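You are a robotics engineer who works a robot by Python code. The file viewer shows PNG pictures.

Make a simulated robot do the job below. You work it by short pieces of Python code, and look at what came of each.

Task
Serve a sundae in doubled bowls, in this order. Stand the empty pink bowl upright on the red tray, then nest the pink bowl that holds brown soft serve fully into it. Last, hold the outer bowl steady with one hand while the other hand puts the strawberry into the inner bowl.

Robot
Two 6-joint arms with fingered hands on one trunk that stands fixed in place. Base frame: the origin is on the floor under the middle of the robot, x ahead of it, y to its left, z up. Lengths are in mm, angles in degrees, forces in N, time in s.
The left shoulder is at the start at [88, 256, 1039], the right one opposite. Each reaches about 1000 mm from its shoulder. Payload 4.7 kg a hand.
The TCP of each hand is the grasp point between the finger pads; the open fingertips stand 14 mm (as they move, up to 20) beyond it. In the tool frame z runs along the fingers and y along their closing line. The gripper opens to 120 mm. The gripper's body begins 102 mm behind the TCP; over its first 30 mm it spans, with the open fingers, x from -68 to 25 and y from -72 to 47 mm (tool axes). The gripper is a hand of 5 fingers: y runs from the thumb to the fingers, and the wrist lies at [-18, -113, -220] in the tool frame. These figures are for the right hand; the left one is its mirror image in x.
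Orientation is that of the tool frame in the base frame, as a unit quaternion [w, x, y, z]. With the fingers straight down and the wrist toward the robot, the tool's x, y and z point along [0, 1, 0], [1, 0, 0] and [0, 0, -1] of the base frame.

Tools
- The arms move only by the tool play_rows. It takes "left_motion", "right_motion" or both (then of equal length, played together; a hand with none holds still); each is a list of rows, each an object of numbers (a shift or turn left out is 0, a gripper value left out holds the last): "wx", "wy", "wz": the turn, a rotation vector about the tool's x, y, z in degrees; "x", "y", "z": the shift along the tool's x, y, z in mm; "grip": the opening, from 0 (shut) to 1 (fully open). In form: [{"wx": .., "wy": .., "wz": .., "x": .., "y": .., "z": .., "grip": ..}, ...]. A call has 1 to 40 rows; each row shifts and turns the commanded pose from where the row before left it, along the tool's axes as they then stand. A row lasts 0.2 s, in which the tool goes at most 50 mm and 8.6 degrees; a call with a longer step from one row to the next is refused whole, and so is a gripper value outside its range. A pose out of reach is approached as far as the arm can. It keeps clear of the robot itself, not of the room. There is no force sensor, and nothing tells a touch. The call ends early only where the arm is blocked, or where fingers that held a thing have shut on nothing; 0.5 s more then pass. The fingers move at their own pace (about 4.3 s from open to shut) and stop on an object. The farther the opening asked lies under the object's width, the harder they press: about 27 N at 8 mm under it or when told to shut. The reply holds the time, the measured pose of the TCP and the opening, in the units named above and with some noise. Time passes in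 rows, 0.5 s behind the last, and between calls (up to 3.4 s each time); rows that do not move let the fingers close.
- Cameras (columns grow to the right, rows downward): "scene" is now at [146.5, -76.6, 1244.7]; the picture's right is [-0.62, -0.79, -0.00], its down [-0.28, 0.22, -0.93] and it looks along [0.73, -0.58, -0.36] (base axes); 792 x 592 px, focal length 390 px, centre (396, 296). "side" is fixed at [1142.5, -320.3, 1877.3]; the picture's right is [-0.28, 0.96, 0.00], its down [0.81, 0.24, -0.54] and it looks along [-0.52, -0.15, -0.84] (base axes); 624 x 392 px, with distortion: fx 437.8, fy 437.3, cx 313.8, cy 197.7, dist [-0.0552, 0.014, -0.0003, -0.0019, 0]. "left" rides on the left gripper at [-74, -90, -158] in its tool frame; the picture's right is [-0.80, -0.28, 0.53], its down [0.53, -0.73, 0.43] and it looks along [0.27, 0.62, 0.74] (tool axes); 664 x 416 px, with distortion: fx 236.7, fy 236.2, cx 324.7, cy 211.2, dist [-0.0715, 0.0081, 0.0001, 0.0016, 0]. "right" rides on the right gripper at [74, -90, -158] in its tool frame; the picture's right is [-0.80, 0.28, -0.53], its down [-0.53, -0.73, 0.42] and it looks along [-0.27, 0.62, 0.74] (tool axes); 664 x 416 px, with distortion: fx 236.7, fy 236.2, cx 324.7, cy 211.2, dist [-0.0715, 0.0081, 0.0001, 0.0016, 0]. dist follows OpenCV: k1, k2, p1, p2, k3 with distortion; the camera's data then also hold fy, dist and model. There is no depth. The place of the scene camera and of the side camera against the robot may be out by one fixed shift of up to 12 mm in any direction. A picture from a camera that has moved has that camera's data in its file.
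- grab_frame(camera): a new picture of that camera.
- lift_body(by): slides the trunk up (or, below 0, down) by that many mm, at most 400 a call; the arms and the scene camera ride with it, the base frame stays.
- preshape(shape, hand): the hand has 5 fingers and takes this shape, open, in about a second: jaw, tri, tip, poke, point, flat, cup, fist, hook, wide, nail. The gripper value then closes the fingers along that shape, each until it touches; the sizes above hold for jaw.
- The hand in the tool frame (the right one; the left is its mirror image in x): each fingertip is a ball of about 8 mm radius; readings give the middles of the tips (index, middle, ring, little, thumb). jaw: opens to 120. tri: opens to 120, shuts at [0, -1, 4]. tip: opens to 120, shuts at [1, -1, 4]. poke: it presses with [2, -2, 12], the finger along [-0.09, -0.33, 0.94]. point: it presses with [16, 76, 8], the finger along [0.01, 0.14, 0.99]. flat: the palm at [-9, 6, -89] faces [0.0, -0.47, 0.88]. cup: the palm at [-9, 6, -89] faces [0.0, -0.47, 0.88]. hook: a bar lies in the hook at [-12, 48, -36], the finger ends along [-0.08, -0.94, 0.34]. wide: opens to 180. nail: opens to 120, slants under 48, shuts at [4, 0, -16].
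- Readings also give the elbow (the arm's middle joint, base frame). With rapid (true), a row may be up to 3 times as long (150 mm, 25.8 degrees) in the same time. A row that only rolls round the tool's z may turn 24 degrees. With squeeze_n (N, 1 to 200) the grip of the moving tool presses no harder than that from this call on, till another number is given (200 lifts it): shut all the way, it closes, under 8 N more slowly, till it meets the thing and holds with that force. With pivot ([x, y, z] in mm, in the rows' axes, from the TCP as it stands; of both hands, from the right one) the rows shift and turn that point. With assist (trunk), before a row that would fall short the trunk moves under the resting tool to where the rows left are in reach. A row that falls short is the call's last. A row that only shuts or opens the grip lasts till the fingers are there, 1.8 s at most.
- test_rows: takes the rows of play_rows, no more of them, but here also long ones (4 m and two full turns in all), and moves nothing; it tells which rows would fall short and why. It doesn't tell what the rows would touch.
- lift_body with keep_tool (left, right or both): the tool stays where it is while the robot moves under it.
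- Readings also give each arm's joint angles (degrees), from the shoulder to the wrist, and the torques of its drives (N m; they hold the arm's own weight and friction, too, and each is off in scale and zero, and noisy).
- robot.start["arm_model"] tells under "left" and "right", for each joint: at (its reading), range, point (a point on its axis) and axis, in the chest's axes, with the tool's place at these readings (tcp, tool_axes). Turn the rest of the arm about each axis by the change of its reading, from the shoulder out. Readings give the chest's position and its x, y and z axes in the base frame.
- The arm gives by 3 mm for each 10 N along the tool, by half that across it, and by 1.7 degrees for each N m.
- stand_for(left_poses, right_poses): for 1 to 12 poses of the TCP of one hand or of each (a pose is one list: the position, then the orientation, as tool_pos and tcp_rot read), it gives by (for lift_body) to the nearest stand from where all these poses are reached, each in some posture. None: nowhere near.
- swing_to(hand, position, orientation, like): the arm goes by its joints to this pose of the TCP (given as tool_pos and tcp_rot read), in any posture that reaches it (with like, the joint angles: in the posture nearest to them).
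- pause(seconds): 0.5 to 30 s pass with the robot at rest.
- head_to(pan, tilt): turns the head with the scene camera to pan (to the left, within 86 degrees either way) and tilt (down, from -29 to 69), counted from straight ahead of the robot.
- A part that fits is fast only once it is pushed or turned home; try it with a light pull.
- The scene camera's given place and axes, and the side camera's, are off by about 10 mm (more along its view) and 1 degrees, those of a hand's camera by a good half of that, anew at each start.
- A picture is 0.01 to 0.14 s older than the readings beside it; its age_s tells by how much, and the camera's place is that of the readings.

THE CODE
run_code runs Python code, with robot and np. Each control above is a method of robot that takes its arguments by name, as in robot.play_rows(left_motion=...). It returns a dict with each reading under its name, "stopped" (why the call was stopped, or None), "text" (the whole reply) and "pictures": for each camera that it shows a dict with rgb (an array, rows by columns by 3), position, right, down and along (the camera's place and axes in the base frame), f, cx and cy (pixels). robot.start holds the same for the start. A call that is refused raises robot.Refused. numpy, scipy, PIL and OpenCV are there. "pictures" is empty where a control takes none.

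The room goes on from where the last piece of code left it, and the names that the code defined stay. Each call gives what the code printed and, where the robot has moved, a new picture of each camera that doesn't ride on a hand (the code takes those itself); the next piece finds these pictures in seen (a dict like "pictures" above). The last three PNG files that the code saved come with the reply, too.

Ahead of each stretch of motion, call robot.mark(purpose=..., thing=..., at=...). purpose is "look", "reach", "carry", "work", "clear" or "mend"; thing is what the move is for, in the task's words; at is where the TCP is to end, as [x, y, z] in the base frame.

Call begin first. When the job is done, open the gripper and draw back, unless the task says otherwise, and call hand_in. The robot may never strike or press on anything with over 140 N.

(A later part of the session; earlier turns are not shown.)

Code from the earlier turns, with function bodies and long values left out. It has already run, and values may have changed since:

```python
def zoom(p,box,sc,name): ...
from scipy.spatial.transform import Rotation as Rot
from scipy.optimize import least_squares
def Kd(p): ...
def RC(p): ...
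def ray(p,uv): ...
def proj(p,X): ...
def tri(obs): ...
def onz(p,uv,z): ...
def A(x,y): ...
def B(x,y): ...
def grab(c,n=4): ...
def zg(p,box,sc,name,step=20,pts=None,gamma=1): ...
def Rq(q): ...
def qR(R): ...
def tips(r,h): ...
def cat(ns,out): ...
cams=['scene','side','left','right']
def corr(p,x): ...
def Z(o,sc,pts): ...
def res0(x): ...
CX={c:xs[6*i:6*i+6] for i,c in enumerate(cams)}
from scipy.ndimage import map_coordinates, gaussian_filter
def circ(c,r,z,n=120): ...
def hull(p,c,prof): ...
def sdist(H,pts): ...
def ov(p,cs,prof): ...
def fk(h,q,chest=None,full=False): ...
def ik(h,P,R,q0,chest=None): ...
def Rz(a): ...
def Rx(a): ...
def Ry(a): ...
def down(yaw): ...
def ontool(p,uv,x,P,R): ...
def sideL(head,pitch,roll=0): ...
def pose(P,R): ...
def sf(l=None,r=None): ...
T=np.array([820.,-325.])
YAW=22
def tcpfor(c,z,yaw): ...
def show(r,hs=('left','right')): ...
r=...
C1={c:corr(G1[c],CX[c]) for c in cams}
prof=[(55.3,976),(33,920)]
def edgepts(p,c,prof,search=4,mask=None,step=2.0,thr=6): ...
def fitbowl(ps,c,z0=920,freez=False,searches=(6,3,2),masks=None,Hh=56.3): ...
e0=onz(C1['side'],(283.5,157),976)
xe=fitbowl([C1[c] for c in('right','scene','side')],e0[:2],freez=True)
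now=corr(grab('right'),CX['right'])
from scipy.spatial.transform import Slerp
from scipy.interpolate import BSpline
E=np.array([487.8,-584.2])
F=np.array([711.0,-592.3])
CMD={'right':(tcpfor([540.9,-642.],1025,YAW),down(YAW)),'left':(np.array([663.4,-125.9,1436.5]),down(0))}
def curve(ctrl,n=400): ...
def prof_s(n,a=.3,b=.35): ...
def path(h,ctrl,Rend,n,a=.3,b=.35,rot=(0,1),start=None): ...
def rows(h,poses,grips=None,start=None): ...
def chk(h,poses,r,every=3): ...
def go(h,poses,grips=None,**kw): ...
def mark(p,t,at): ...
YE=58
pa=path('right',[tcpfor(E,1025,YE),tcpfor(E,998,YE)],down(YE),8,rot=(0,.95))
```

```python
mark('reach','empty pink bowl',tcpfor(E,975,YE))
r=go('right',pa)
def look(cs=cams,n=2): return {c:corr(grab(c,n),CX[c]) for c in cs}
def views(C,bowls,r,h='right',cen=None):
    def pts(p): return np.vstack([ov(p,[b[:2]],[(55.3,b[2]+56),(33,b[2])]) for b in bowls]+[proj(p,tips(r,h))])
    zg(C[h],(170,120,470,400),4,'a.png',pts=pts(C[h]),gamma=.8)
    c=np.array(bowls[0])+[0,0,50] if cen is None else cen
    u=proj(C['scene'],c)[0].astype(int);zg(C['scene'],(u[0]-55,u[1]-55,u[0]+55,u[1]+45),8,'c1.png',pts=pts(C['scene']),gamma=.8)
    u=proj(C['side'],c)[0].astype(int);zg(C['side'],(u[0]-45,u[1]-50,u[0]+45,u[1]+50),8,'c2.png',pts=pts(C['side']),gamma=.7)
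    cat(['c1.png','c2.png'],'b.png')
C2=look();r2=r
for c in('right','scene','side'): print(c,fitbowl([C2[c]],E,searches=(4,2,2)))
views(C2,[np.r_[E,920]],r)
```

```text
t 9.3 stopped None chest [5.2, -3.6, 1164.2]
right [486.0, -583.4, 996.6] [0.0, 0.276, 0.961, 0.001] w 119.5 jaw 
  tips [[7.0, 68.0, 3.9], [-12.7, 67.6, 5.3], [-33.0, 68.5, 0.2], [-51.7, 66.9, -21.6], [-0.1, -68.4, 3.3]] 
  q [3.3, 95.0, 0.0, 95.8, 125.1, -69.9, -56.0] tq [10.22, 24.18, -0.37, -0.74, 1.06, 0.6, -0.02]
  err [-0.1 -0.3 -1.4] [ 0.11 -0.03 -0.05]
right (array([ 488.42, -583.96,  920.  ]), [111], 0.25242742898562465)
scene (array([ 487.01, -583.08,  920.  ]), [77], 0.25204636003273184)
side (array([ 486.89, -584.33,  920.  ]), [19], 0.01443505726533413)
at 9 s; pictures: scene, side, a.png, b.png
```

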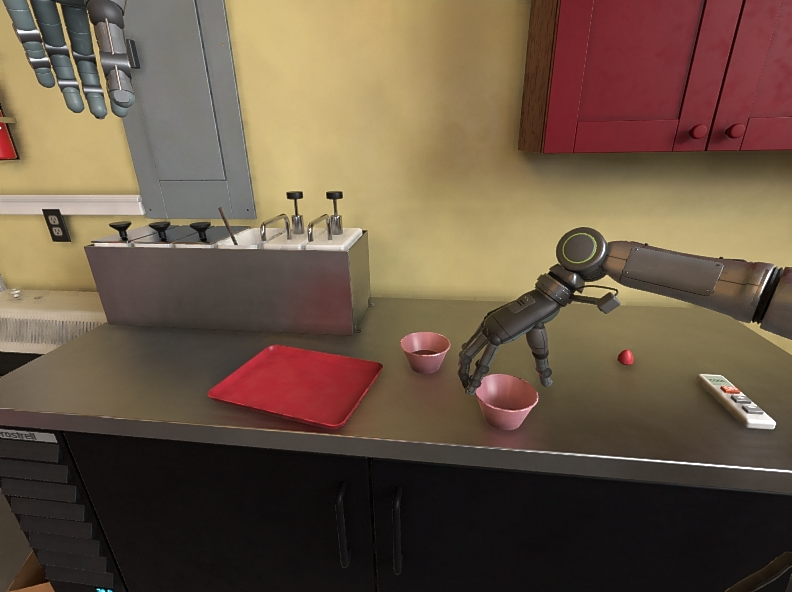

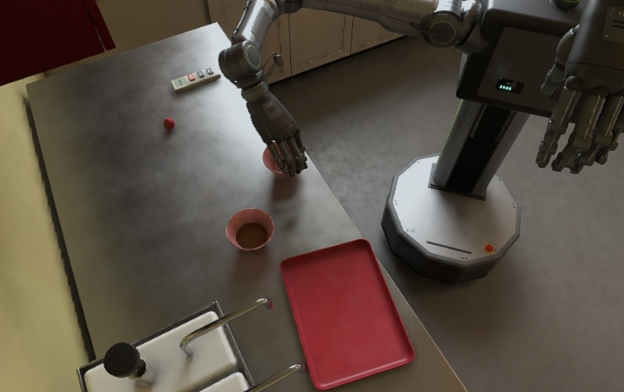

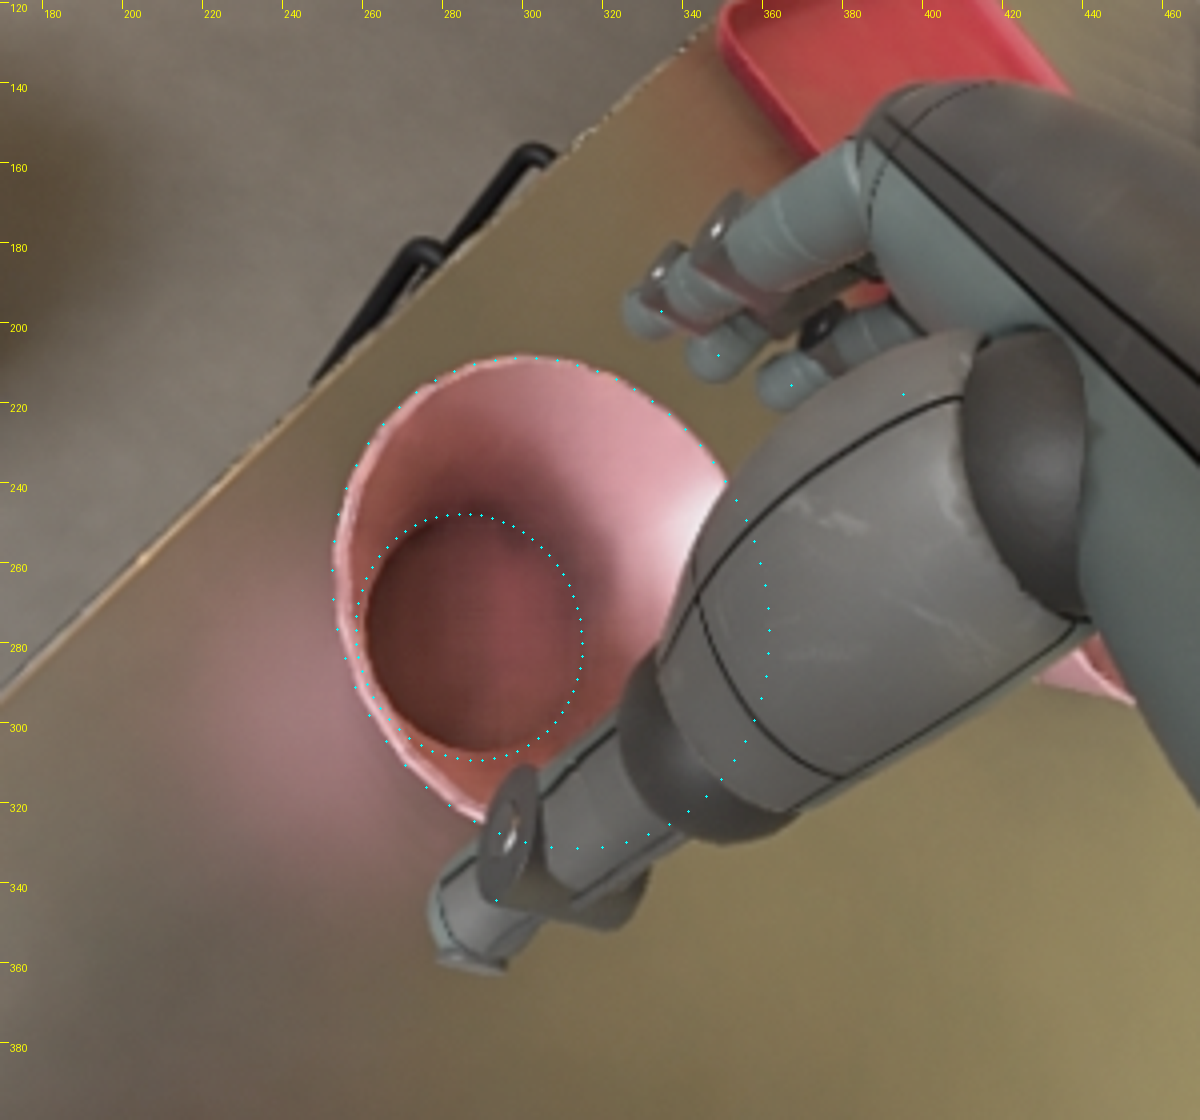

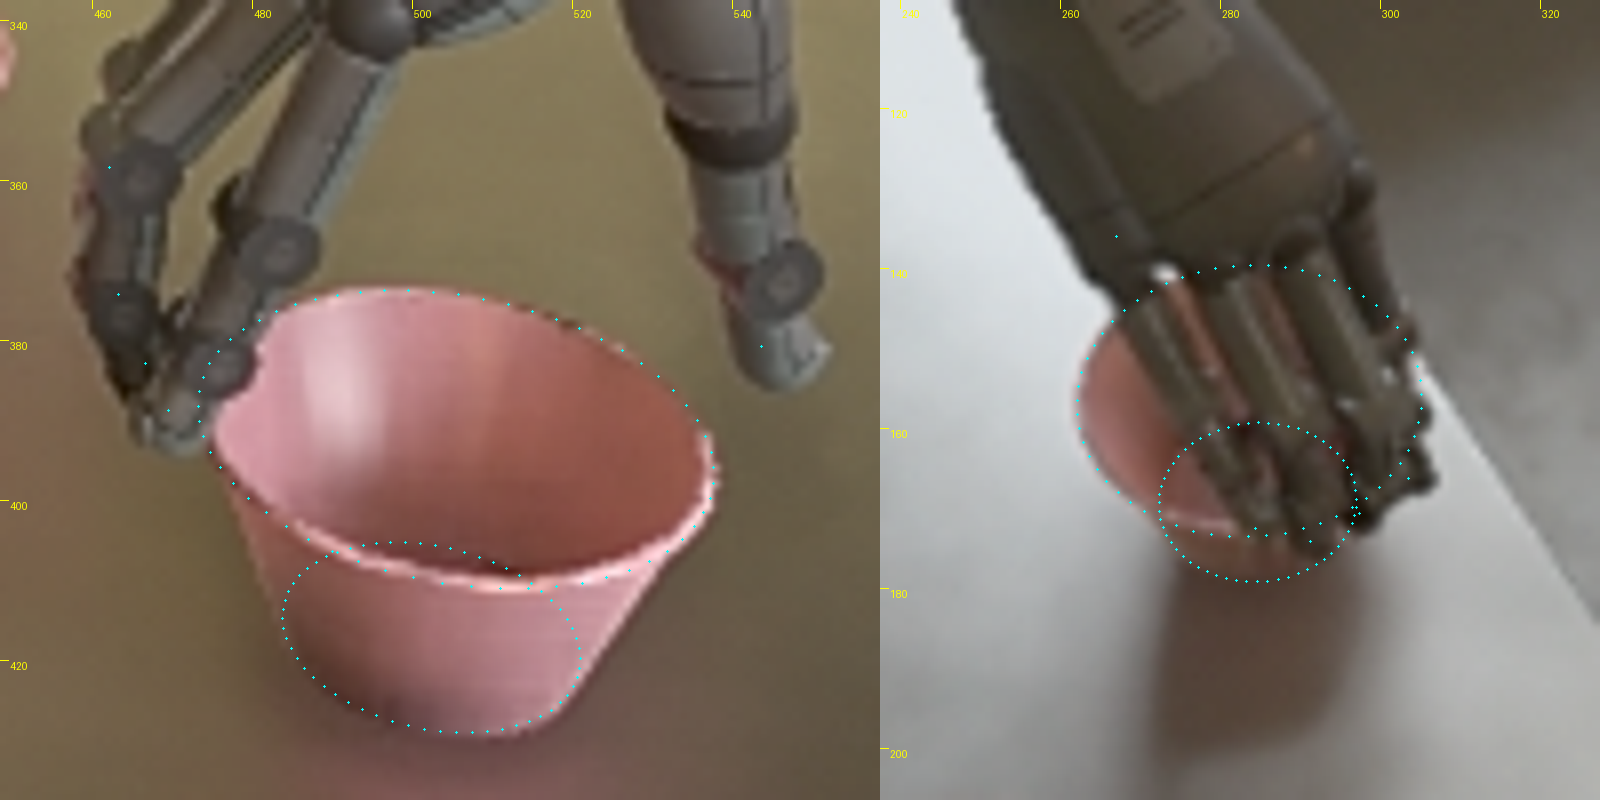

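```python
Pg=tcpfor(E,976,YE)+down(YE)@np.array([0,1.,0])
pa=path('right',[Pg],down(YE),4)
r=go('right',pa+[pa[-1]]*2,[None]*4+[0.8,None],squeeze_n=12)
C3=look();r3=r
for c in('right','scene'): print(c,fitbowl([C3[c]],E,searches=(4,2,2)))
views(C3,[np.r_[E,920]],r)
```

```text
t 11.7 stopped None chest [5.3, -3.7, 1164.2]
right [486.3, -582.1, 977.2] [0.0, 0.277, 0.961, 0.001] w 101.7 jaw 
  tips [[7.2, 58.1, 5.1], [-13.2, 59.3, 3.8], [-33.5, 54.8, -0.1], [-50.7, 56.6, -17.0], [0.1, -57.5, 4.3]] 
  q [3.3, 92.3, 0.0, 96.2, 122.2, -69.9, -55.4] tq [10.23, 24.3, -0.39, 0.0, 1.14, 0.72, -0.06]
  err [-0.3  0.2  1.2] [ 0.11 -0.03 -0.16]
right (array([ 489.  , -581.78,  920.  ]), [95], 0.2472337853815989)
scene (array([ 488.51, -581.48,  920.  ]), [69], 0.2504850384783853)
at 12 s; pictures: scene, side, a.png, b.png
```

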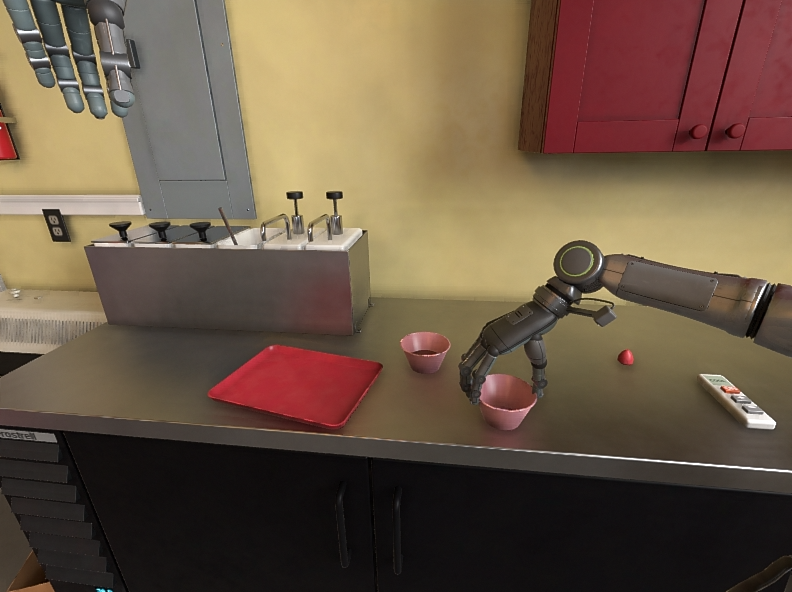

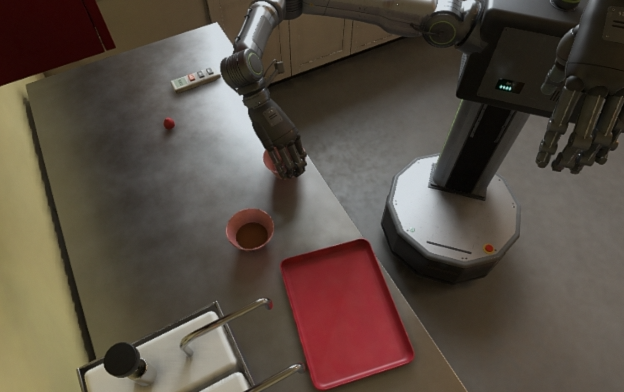

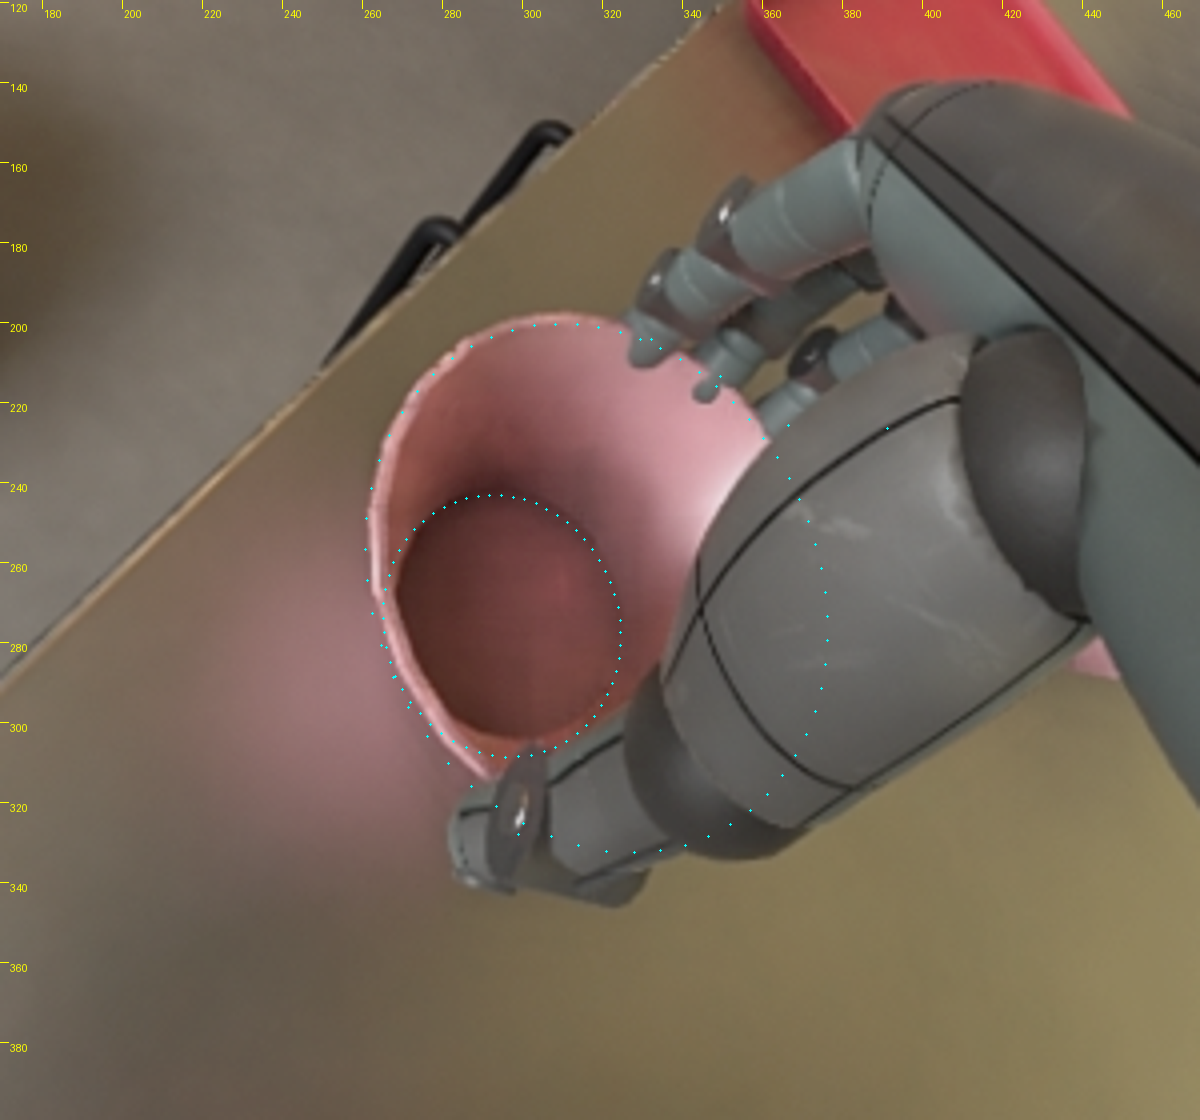

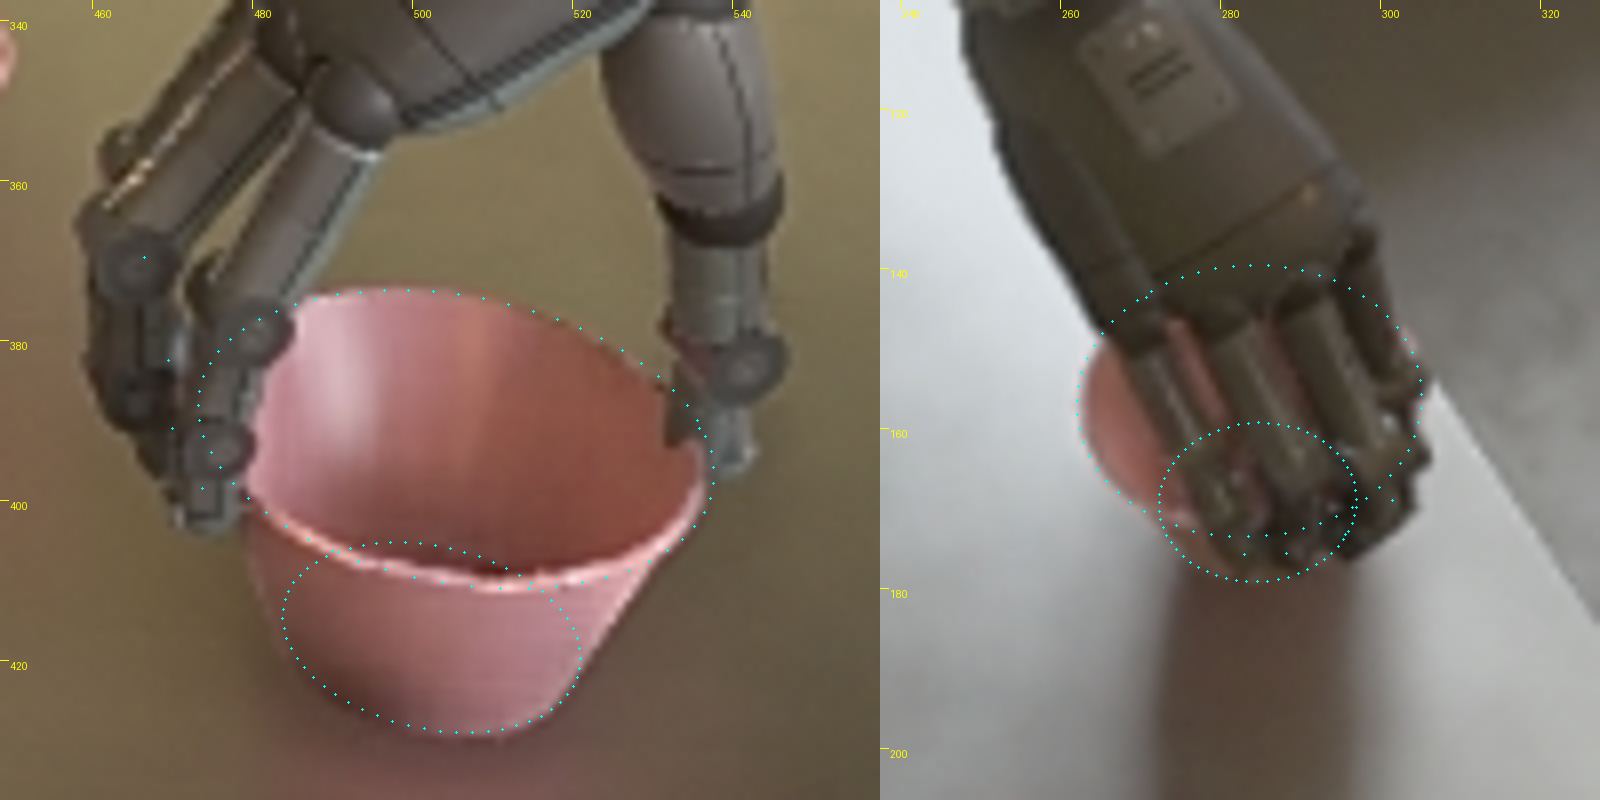

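```python
g=robot.grab_frame(camera='right');print(g.keys());print(g['text'][:900])
YT=35
off=down(YE).T@(np.array([488.8,-581.7,920])-np.array([486.5,-582.2,976.3]));print(off)
Pt=np.r_[T,923]-down(YT)@off;print(Pt)
pc=path('right',[Pg+[0,0,50],Pt+[0,0,55],Pt+[0,0,12]],down(YT),18,rot=(.15,.9))
chk('right',pc,r,2)
```

```text
dict_keys(['stopped', 'text', 'taken', 'pictures'])
taken
[-1.69  1.64 56.3 ]
[ 817.69 -324.56  979.3 ]
max step 32.8 2.2
0 [ 487. -582.  981.] [  4.  91.   0.  95. 121. -71. -55.] 0.0 [ 115. -694. 1177.]
2 [ 506. -567. 1005.] [ 13.  87.   0.  95. 116. -78. -49.] 0.0 [ 142. -691. 1155.]
4 [ 551. -532. 1021.] [ 26.  77.   0.  94. 105. -87. -38.] 0.0 [ 207. -672. 1104.]
6 [ 603. -492. 1028.] [ 36.  66.   0.  93.  93. -94. -28.] 0.0 [ 276. -637. 1067.]
8 [ 654. -452. 1030.] [ 44.  57.   0.  90.  81. -98. -23.] 0.0 [ 338. -590. 1045.]
10 [ 706. -411. 1030.] [  50.   48.    0.   86.   70. -100.  -20.] 0.0 [ 390. -538. 1035.]
12 [ 757. -372. 1026.] [  55.   40.    0.   80.   59. -100.  -19.] 0.0 [ 431. -484. 1034.]
14 [ 799. -339. 1015.] [ 59.  35.   0.  73.  51. -98. -19.] 0.0 [ 457. -441. 1037.]
16 [ 817. -325.  995.] [ 59.  32.   0.  69.  48. -95. -21.] 0.0 [ 463. -422. 1033.]
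17 [ 818. -325.  991.] [ 59.  32.   0.  69.  48. -95. -21.] 0.0 [ 463. -422. 1030.]
every row is in reach
right fingertips at the last pose, as now bent (base frame): [[861.0, -286.0, 986.0], [874.0, -301.0, 987.0], [882.0, -320.0, 991.0], [893.0, -334.0, 1008.0], [771.0, -357.0, 987.0]]
at 12 s; pictures: scene, side
```

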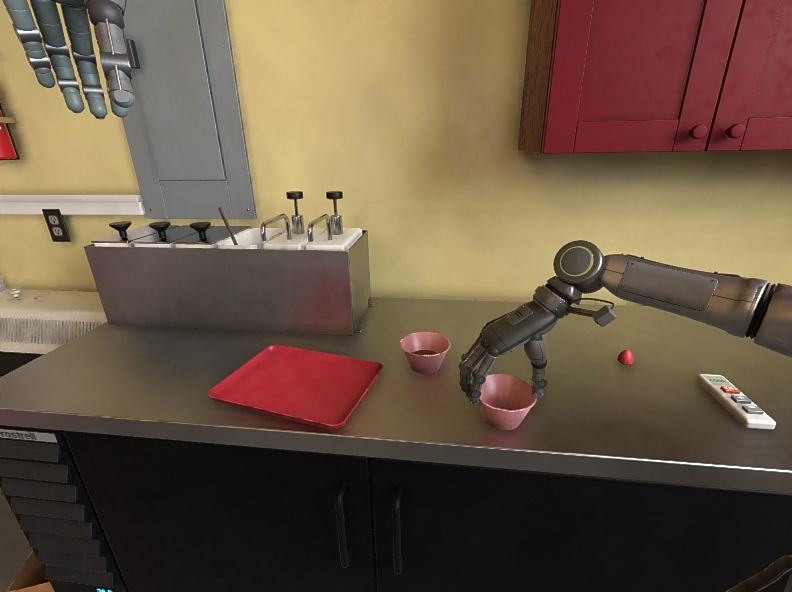

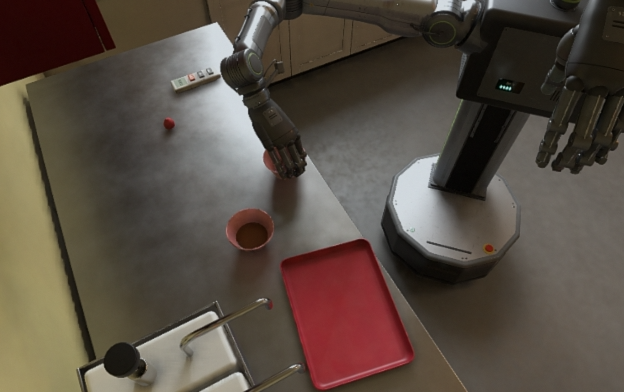

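```python
mark('carry','empty pink bowl',Pt)
r=go('right',pc)
C4=look();r4=r
for c in(['right'],['scene'],['right','scene'],['right','scene','side']): print(c,fitbowl([C4[k] for k in c],T,z0=935,freez=True,searches=(4,2,2)))
views(C4,[np.r_[T,935]],r)
zg(C4['left'],(380,140,664,340),5,'c.png',pts=ov(C4['left'],[T],[(55.3,991),(33,935)]))
```

```text
t 16.6 stopped None chest [5.3, -2.0, 1163.7]
right [817.4, -323.6, 991.4] [0.001, 0.461, 0.887, -0.001] w 101.2 jaw 
  tips [[7.2, 58.1, 5.1], [-13.2, 59.3, 3.8], [-33.5, 54.8, -0.1], [-50.7, 56.6, -17.0], [0.1, -57.5, 4.3]] 
  q [59.1, 31.7, 0.0, 70.4, 47.8, -95.3, -20.8] tq [29.01, 11.35, -0.14, 6.97, 0.46, 1.23, -0.12]
  err [-0.3  1.   0.1] [-0.15 -0.05  0.08]
['right'] (array([ 822.58, -323.16,  933.24]), [103], 0.247677911854127)
['scene'] (array([ 814.41, -323.27,  938.53]), [61], 0.24363097268206285)
['right', 'scene'] (array([ 821.97, -323.59,  934.41]), [104, 61], 0.25625039335351374)
['right', 'scene', 'side'] (array([ 821.93, -323.63,  934.48]), [104, 61, 15], 0.26716029117111983)
at 17 s; pictures: scene, side, a.png, b.png, c.png
```

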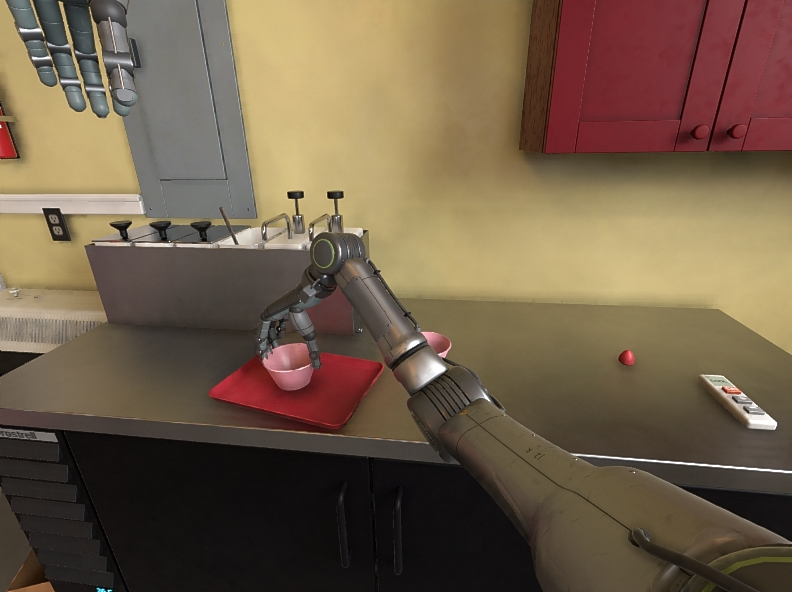

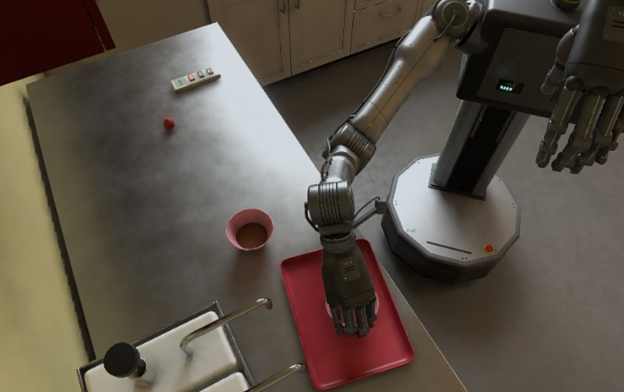

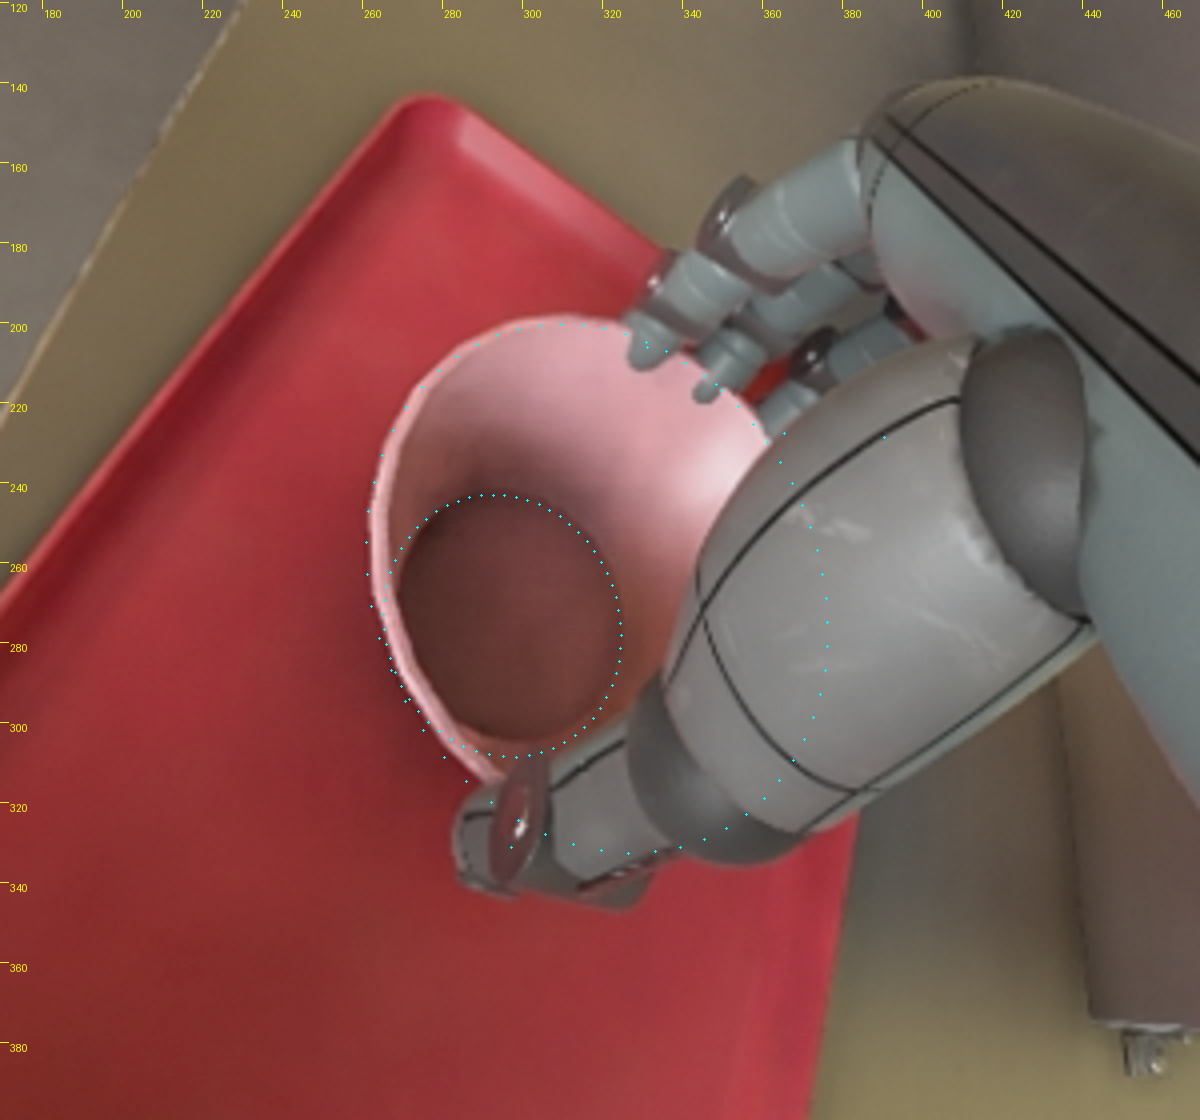

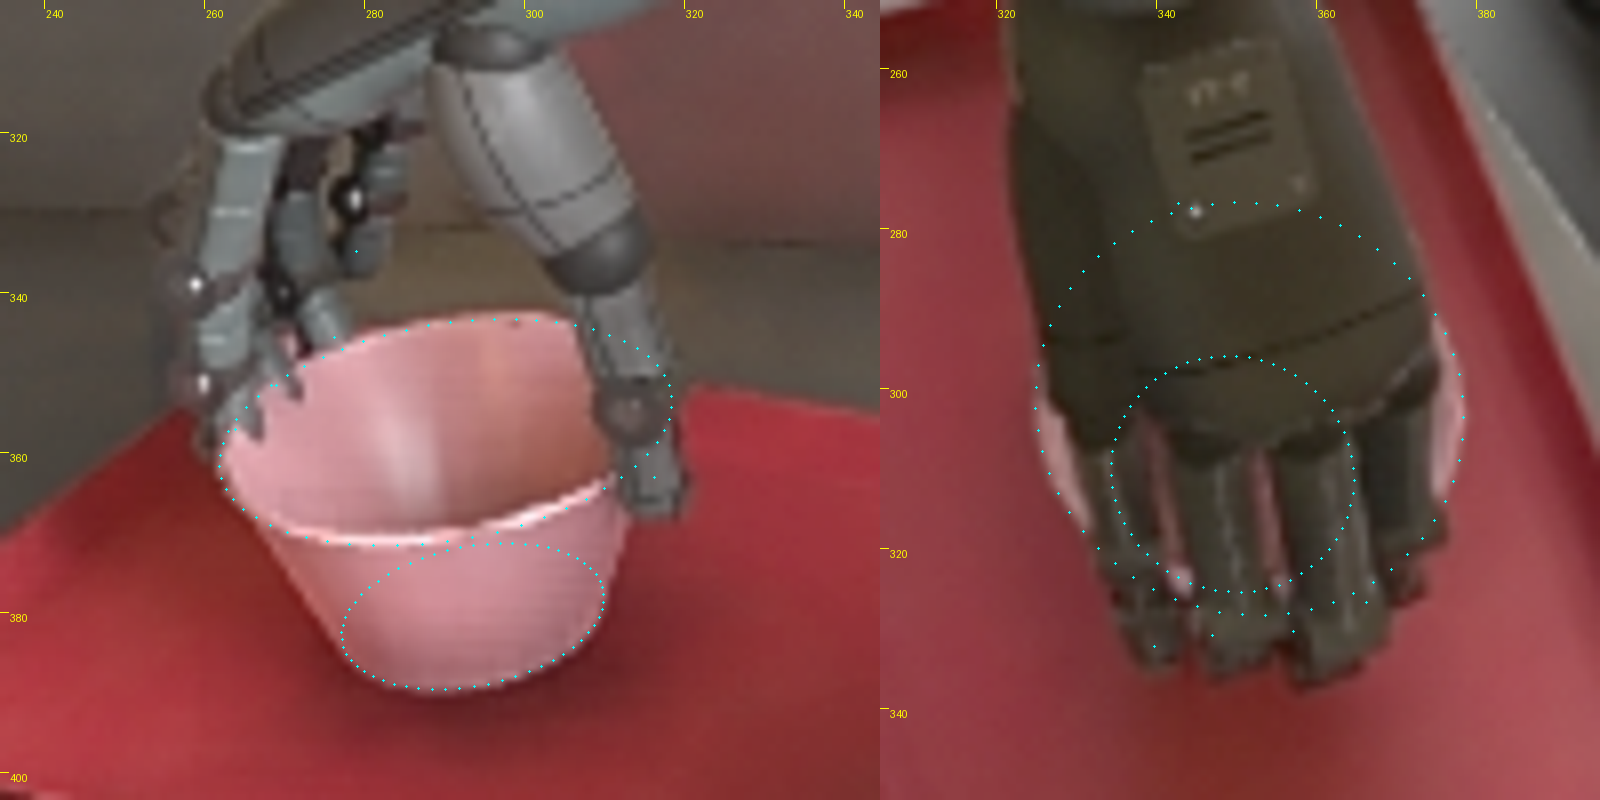

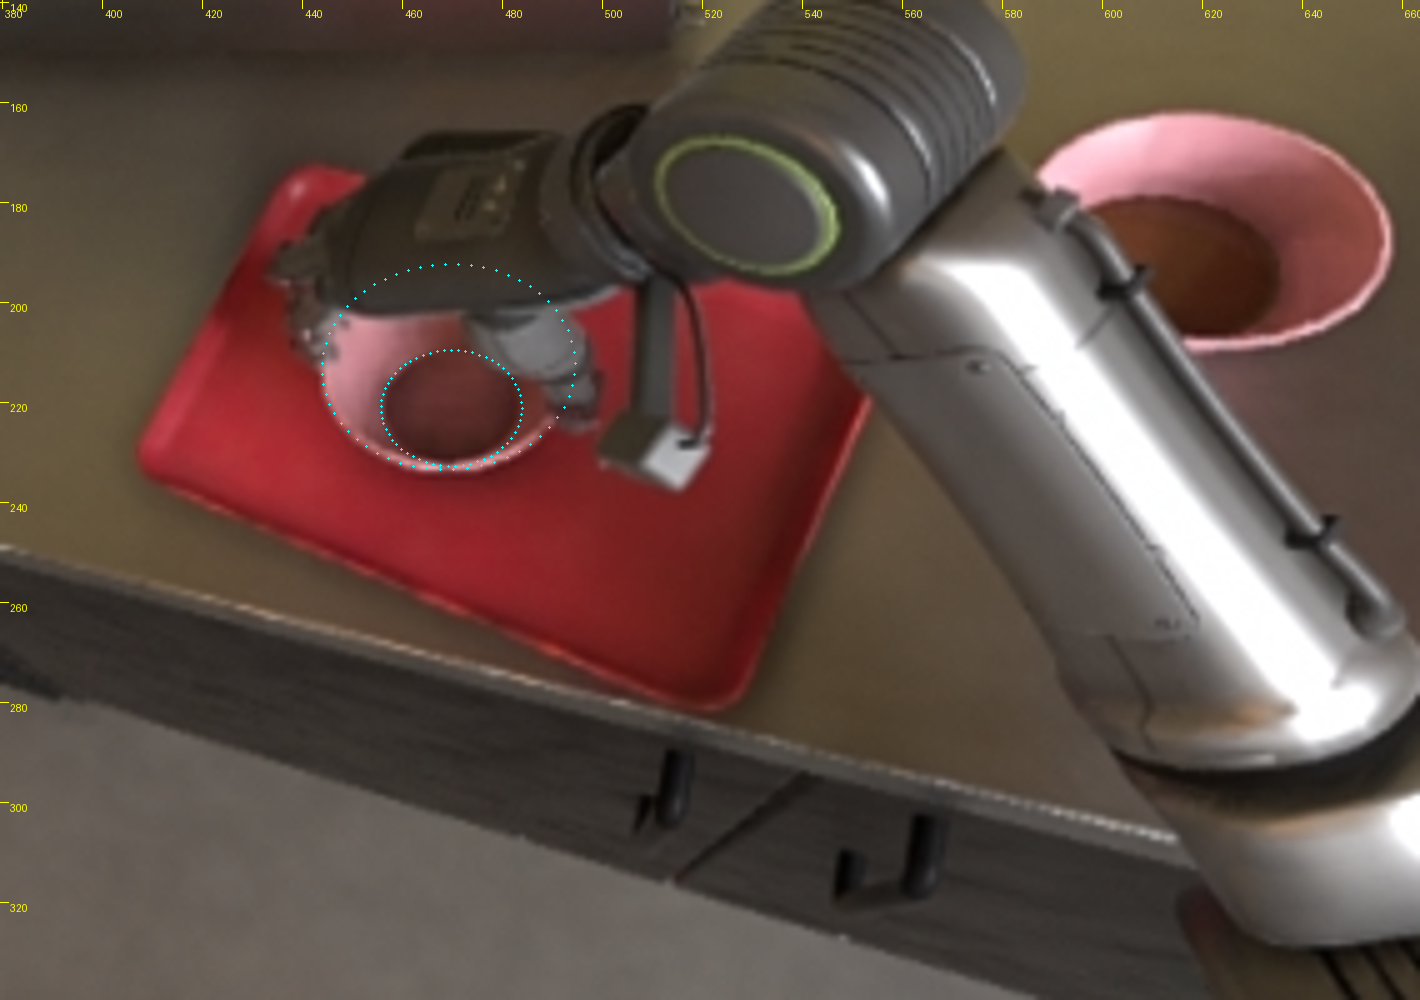

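```python
pd=path('right',[Pt+[0,0,-0.3]],down(YT),4,a=.25,b=.6)
r=go('right',pd)
mark('clear','empty pink bowl',Pt+[0,0,45])
r=go('right',[pd[-1]],[1.0])
C5=look();r5=r
for c in(['right'],['scene'],['right','scene']): print(c,fitbowl([C5[k] for k in c],T,z0=923,freez=True,searches=(4,2,2)))
print('F',fitbowl([C5['side']],F),fitbowl([C5['left']],F))
views(C5,[np.r_[T,923]],r)
```

```text
t 17.9 stopped None chest [5.0, -1.9, 1163.8]
right [818.0, -322.2, 980.2] [0.001, 0.461, 0.887, 0.0] w 100.6 jaw 
  tips [[7.2, 58.1, 5.1], [-13.2, 59.3, 3.8], [-33.5, 54.8, -0.1], [-50.7, 56.6, -17.0], [0.1, -57.5, 4.3]] 
  q [58.0, 31.5, 0.0, 70.5, 47.6, -94.4, -21.2] tq [27.21, 11.03, -0.35, 6.92, 0.54, 1.02, -0.08]
  err [0.3 2.4 1.2] [-0.05 -0.1   0.08]
t 19.5 stopped None chest [5.2, -2.0, 1163.7]
right [817.4, -322.5, 980.1] [0.001, 0.461, 0.887, 0.0] w 117.4 jaw 
  tips [[7.1, 68.4, 4.1], [-12.7, 67.5, 4.7], [-33.0, 69.0, -0.2], [-49.9, 63.6, -21.5], [0.8, -69.2, 1.9]] 
  q [58.0, 31.4, 0.0, 70.5, 47.6, -94.4, -21.2] tq [28.7, 11.91, -0.25, 7.24, 0.54, 1.19, -0.07]
  err [-0.3  2.1  1.1] [-0.05 -0.1   0.08]
['right'] (array([ 822.92, -324.78,  921.44]), [110], 0.2265127502901893)
['scene'] (array([ 818.88, -325.37,  924.35]), [68], 0.24072986575933308)
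['right', 'scene'] (array([ 822.48, -325.17,  922.25]), [110, 67], 0.25399891470762914)
F (array([ 708.76, -596.43,  920.  ]), [50], 0.7141449343984636) (array([ 709.62, -592.53,  920.  ]), [60], 0.15765672375298329)
at 19 s; pictures: scene, side, a.png, b.png
```

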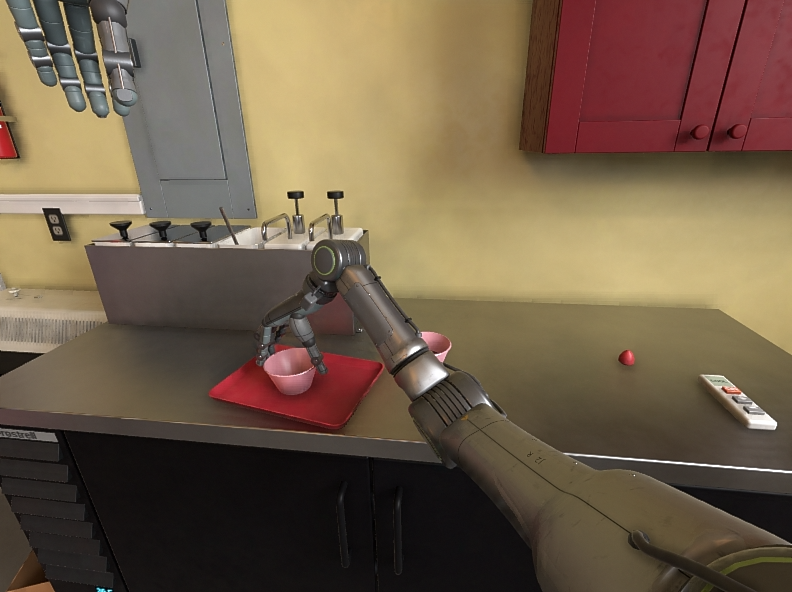

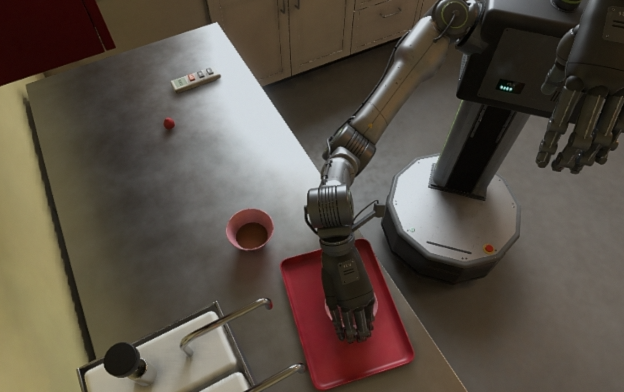

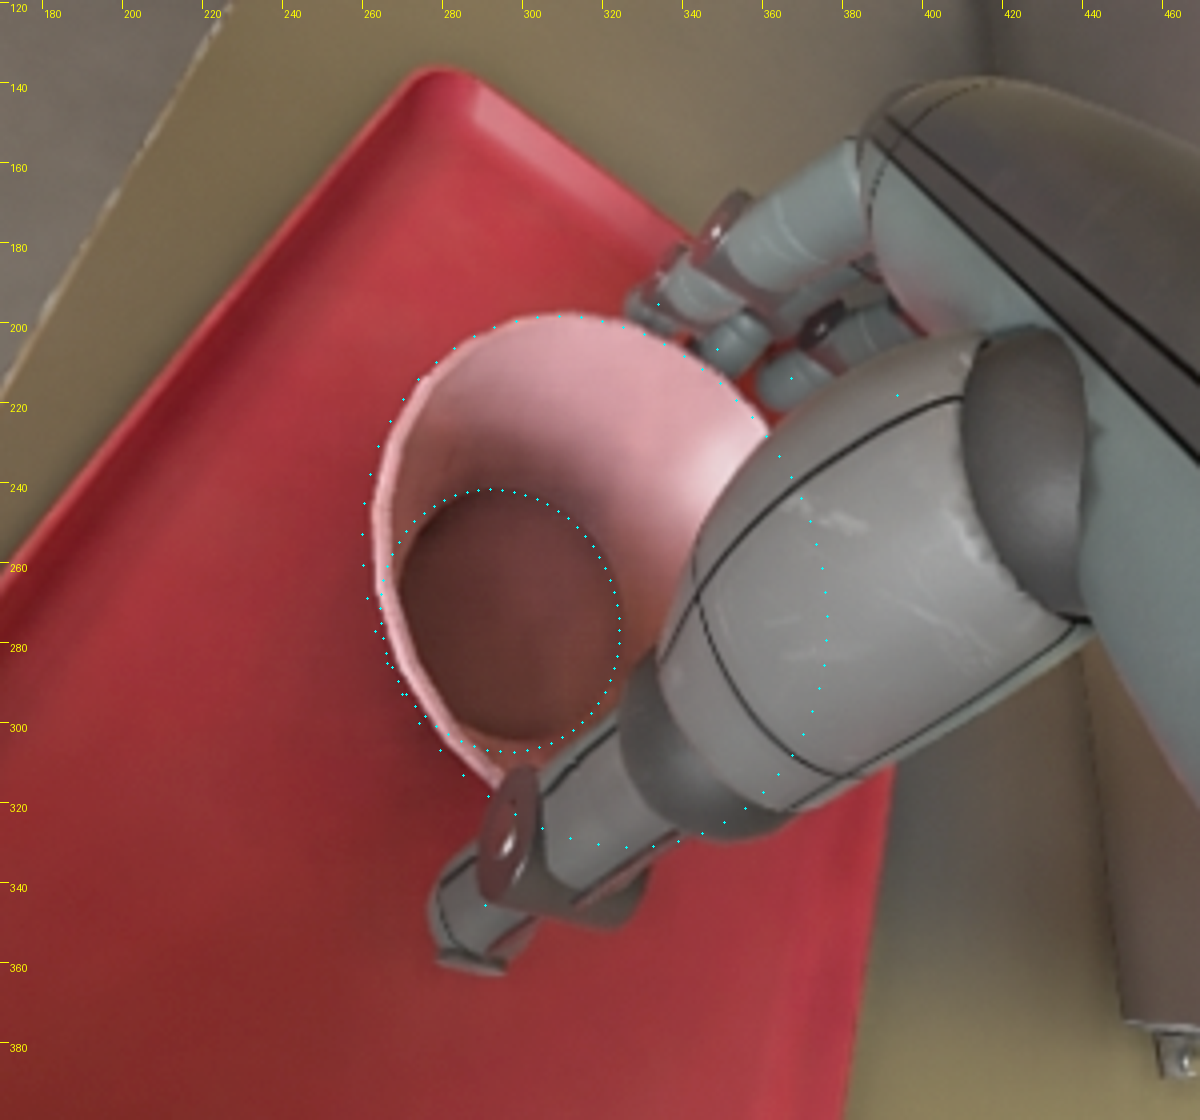

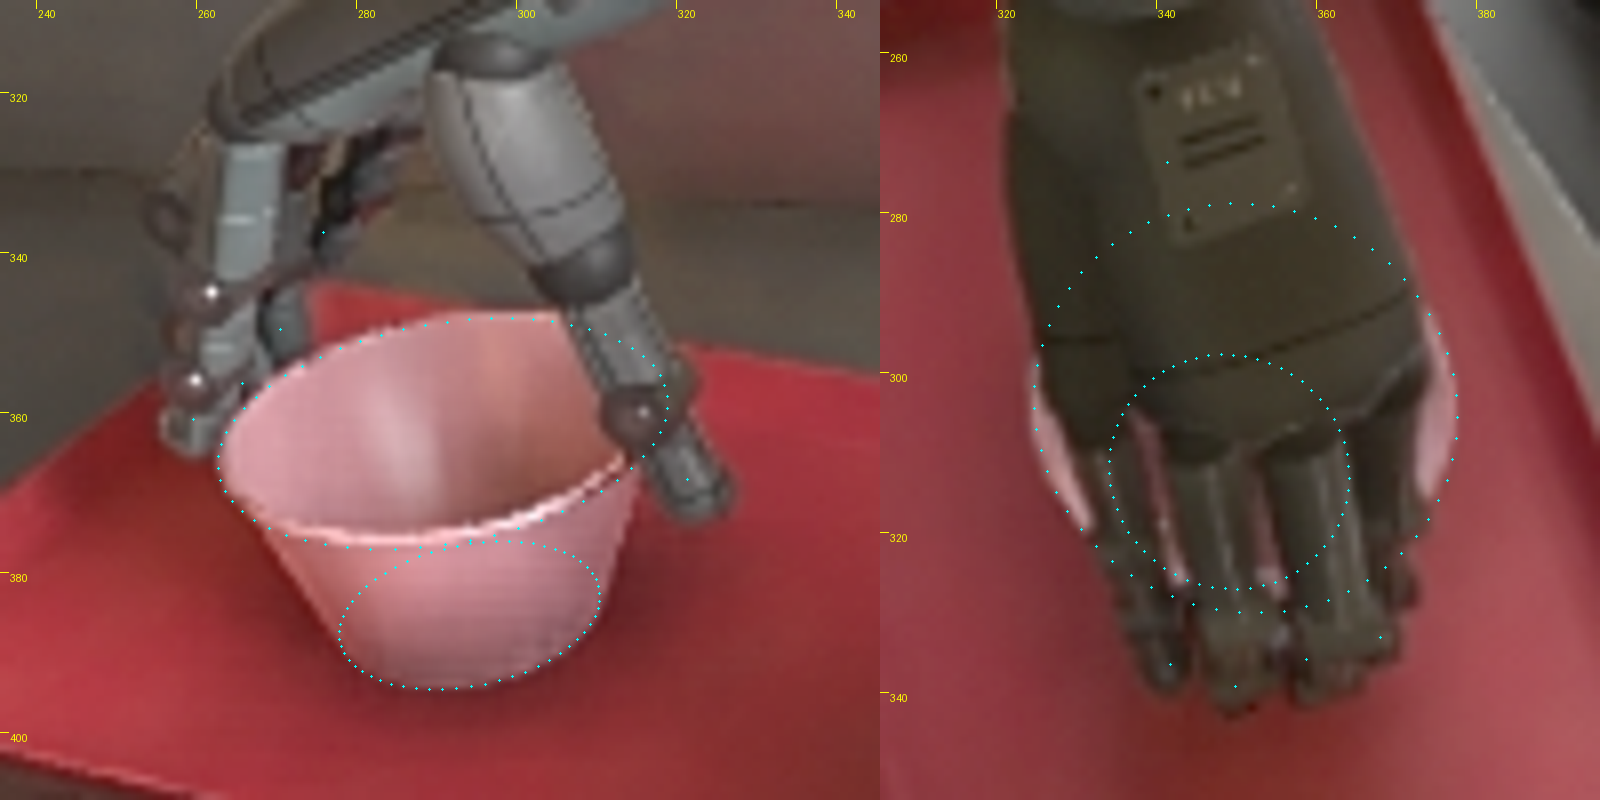

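```python
YF=35
Pc=CMD['right'][0];Pplace=Pc.copy()
F=np.array([710.8,-592.5])
pf=path('right',[Pc+[0,0,35],Pc+[-15,-40,55],tcpfor(F,1034,YF),tcpfor(F,999,YF)],down(YF),14)
chk('right',pf,r,2)
mark('reach','pink bowl that holds brown soft serve',tcpfor(F,976,YF))
r=go('right',pf)
C6=look();r6=r
for c in('right','scene'): print('F',c,fitbowl([C6[c]],F,searches=(4,2,2)))
for c in(['right'],['scene'],['side'],['left'],['scene','side','left']): print('T',c,fitbowl([C6[k] for k in c],[822,-325],z0=923,freez=len(c)>1,searches=(3,2,2)))
views(C6,[np.r_[F,920],np.r_[822,-325,923]],r)
```

```text
max step 31.1 0.0
0 [ 818. -325.  985.] [ 59.  32.   0.  69.  48. -94. -22.] 0.0 [ 461. -421. 1026.]
2 [ 812. -340. 1021.] [ 61.  34.   0.  69.  50. -97. -21.] 0.0 [ 464. -434. 1050.]
4 [ 790. -395. 1032.] [ 59.  41.   0.  70.  56. -98. -23.] 0.0 [ 444. -477. 1058.]
6 [ 766. -453. 1034.] [ 56.  47.   0.  70.  62. -97. -25.] 0.0 [ 417. -518. 1064.]
8 [ 743. -510. 1033.] [ 53.  53.   0.  68.  68. -96. -29.] 0.0 [ 389. -554. 1073.]
10 [ 721. -564. 1025.] [ 51.  58.   0.  65.  72. -95. -34.] 0.0 [ 361. -582. 1081.]
12 [ 710. -590. 1004.] [ 48.  59.   0.  64.  74. -93. -38.] 0.0 [ 345. -593. 1076.]
13 [ 710. -591.  999.] [ 47.  59.   0.  64.  75. -92. -38.] 0.0 [ 344. -594. 1073.]
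every row is in reach
right fingertips at the last pose, as now bent (base frame): [[762.0, -546.0, 995.0], [773.0, -562.0, 994.0], [785.0, -578.0, 999.0], [791.0, -595.0, 1020.0], [653.0, -630.0, 997.0]]
t 22.6 stopped None chest [5.6, -4.1, 1164.8]
right [707.7, -590.8, 999.4] [0.0, 0.461, 0.887, 0.0] w 117.4 jaw 
  tips [[7.1, 68.4, 4.1], [-13.0, 67.9, 3.4], [-33.0, 69.0, -0.2], [-49.9, 63.6, -21.5], [0.8, -69.2, 1.9]] 
  q [46.9, 59.7, 0.0, 65.5, 74.9, -92.2, -36.8] tq [21.69, 19.26, -0.37, 5.87, 0.85, 1.07, -0.01]
  err [-2.   0.1  0.4] [0.   0.   0.08]
F right (array([ 712.34, -591.87,  920.  ]), [110], 0.24326813355429278)
F scene (array([ 709.79, -592.02,  920.  ]), [68], 0.49344444310987734)
T ['right'] (array([ 821.74, -323.66,  923.  ]), [107], 0.2487830294041613)
T ['scene'] (array([ 821.78, -326.14,  923.  ]), [80], 0.2434577969277063)
T ['side'] (array([ 817.94, -326.81,  923.  ]), [61], 0.20709164422689352)
T ['left'] (array([ 819.77, -326.81,  923.  ]), [58], 0.23995776607997055)
T ['scene', 'side', 'left'] (array([ 818.77, -326.08,  924.9 ]), [80, 63, 59], 0.25284370440845244)
at 23 s; pictures: scene, side, a.png, b.png
```

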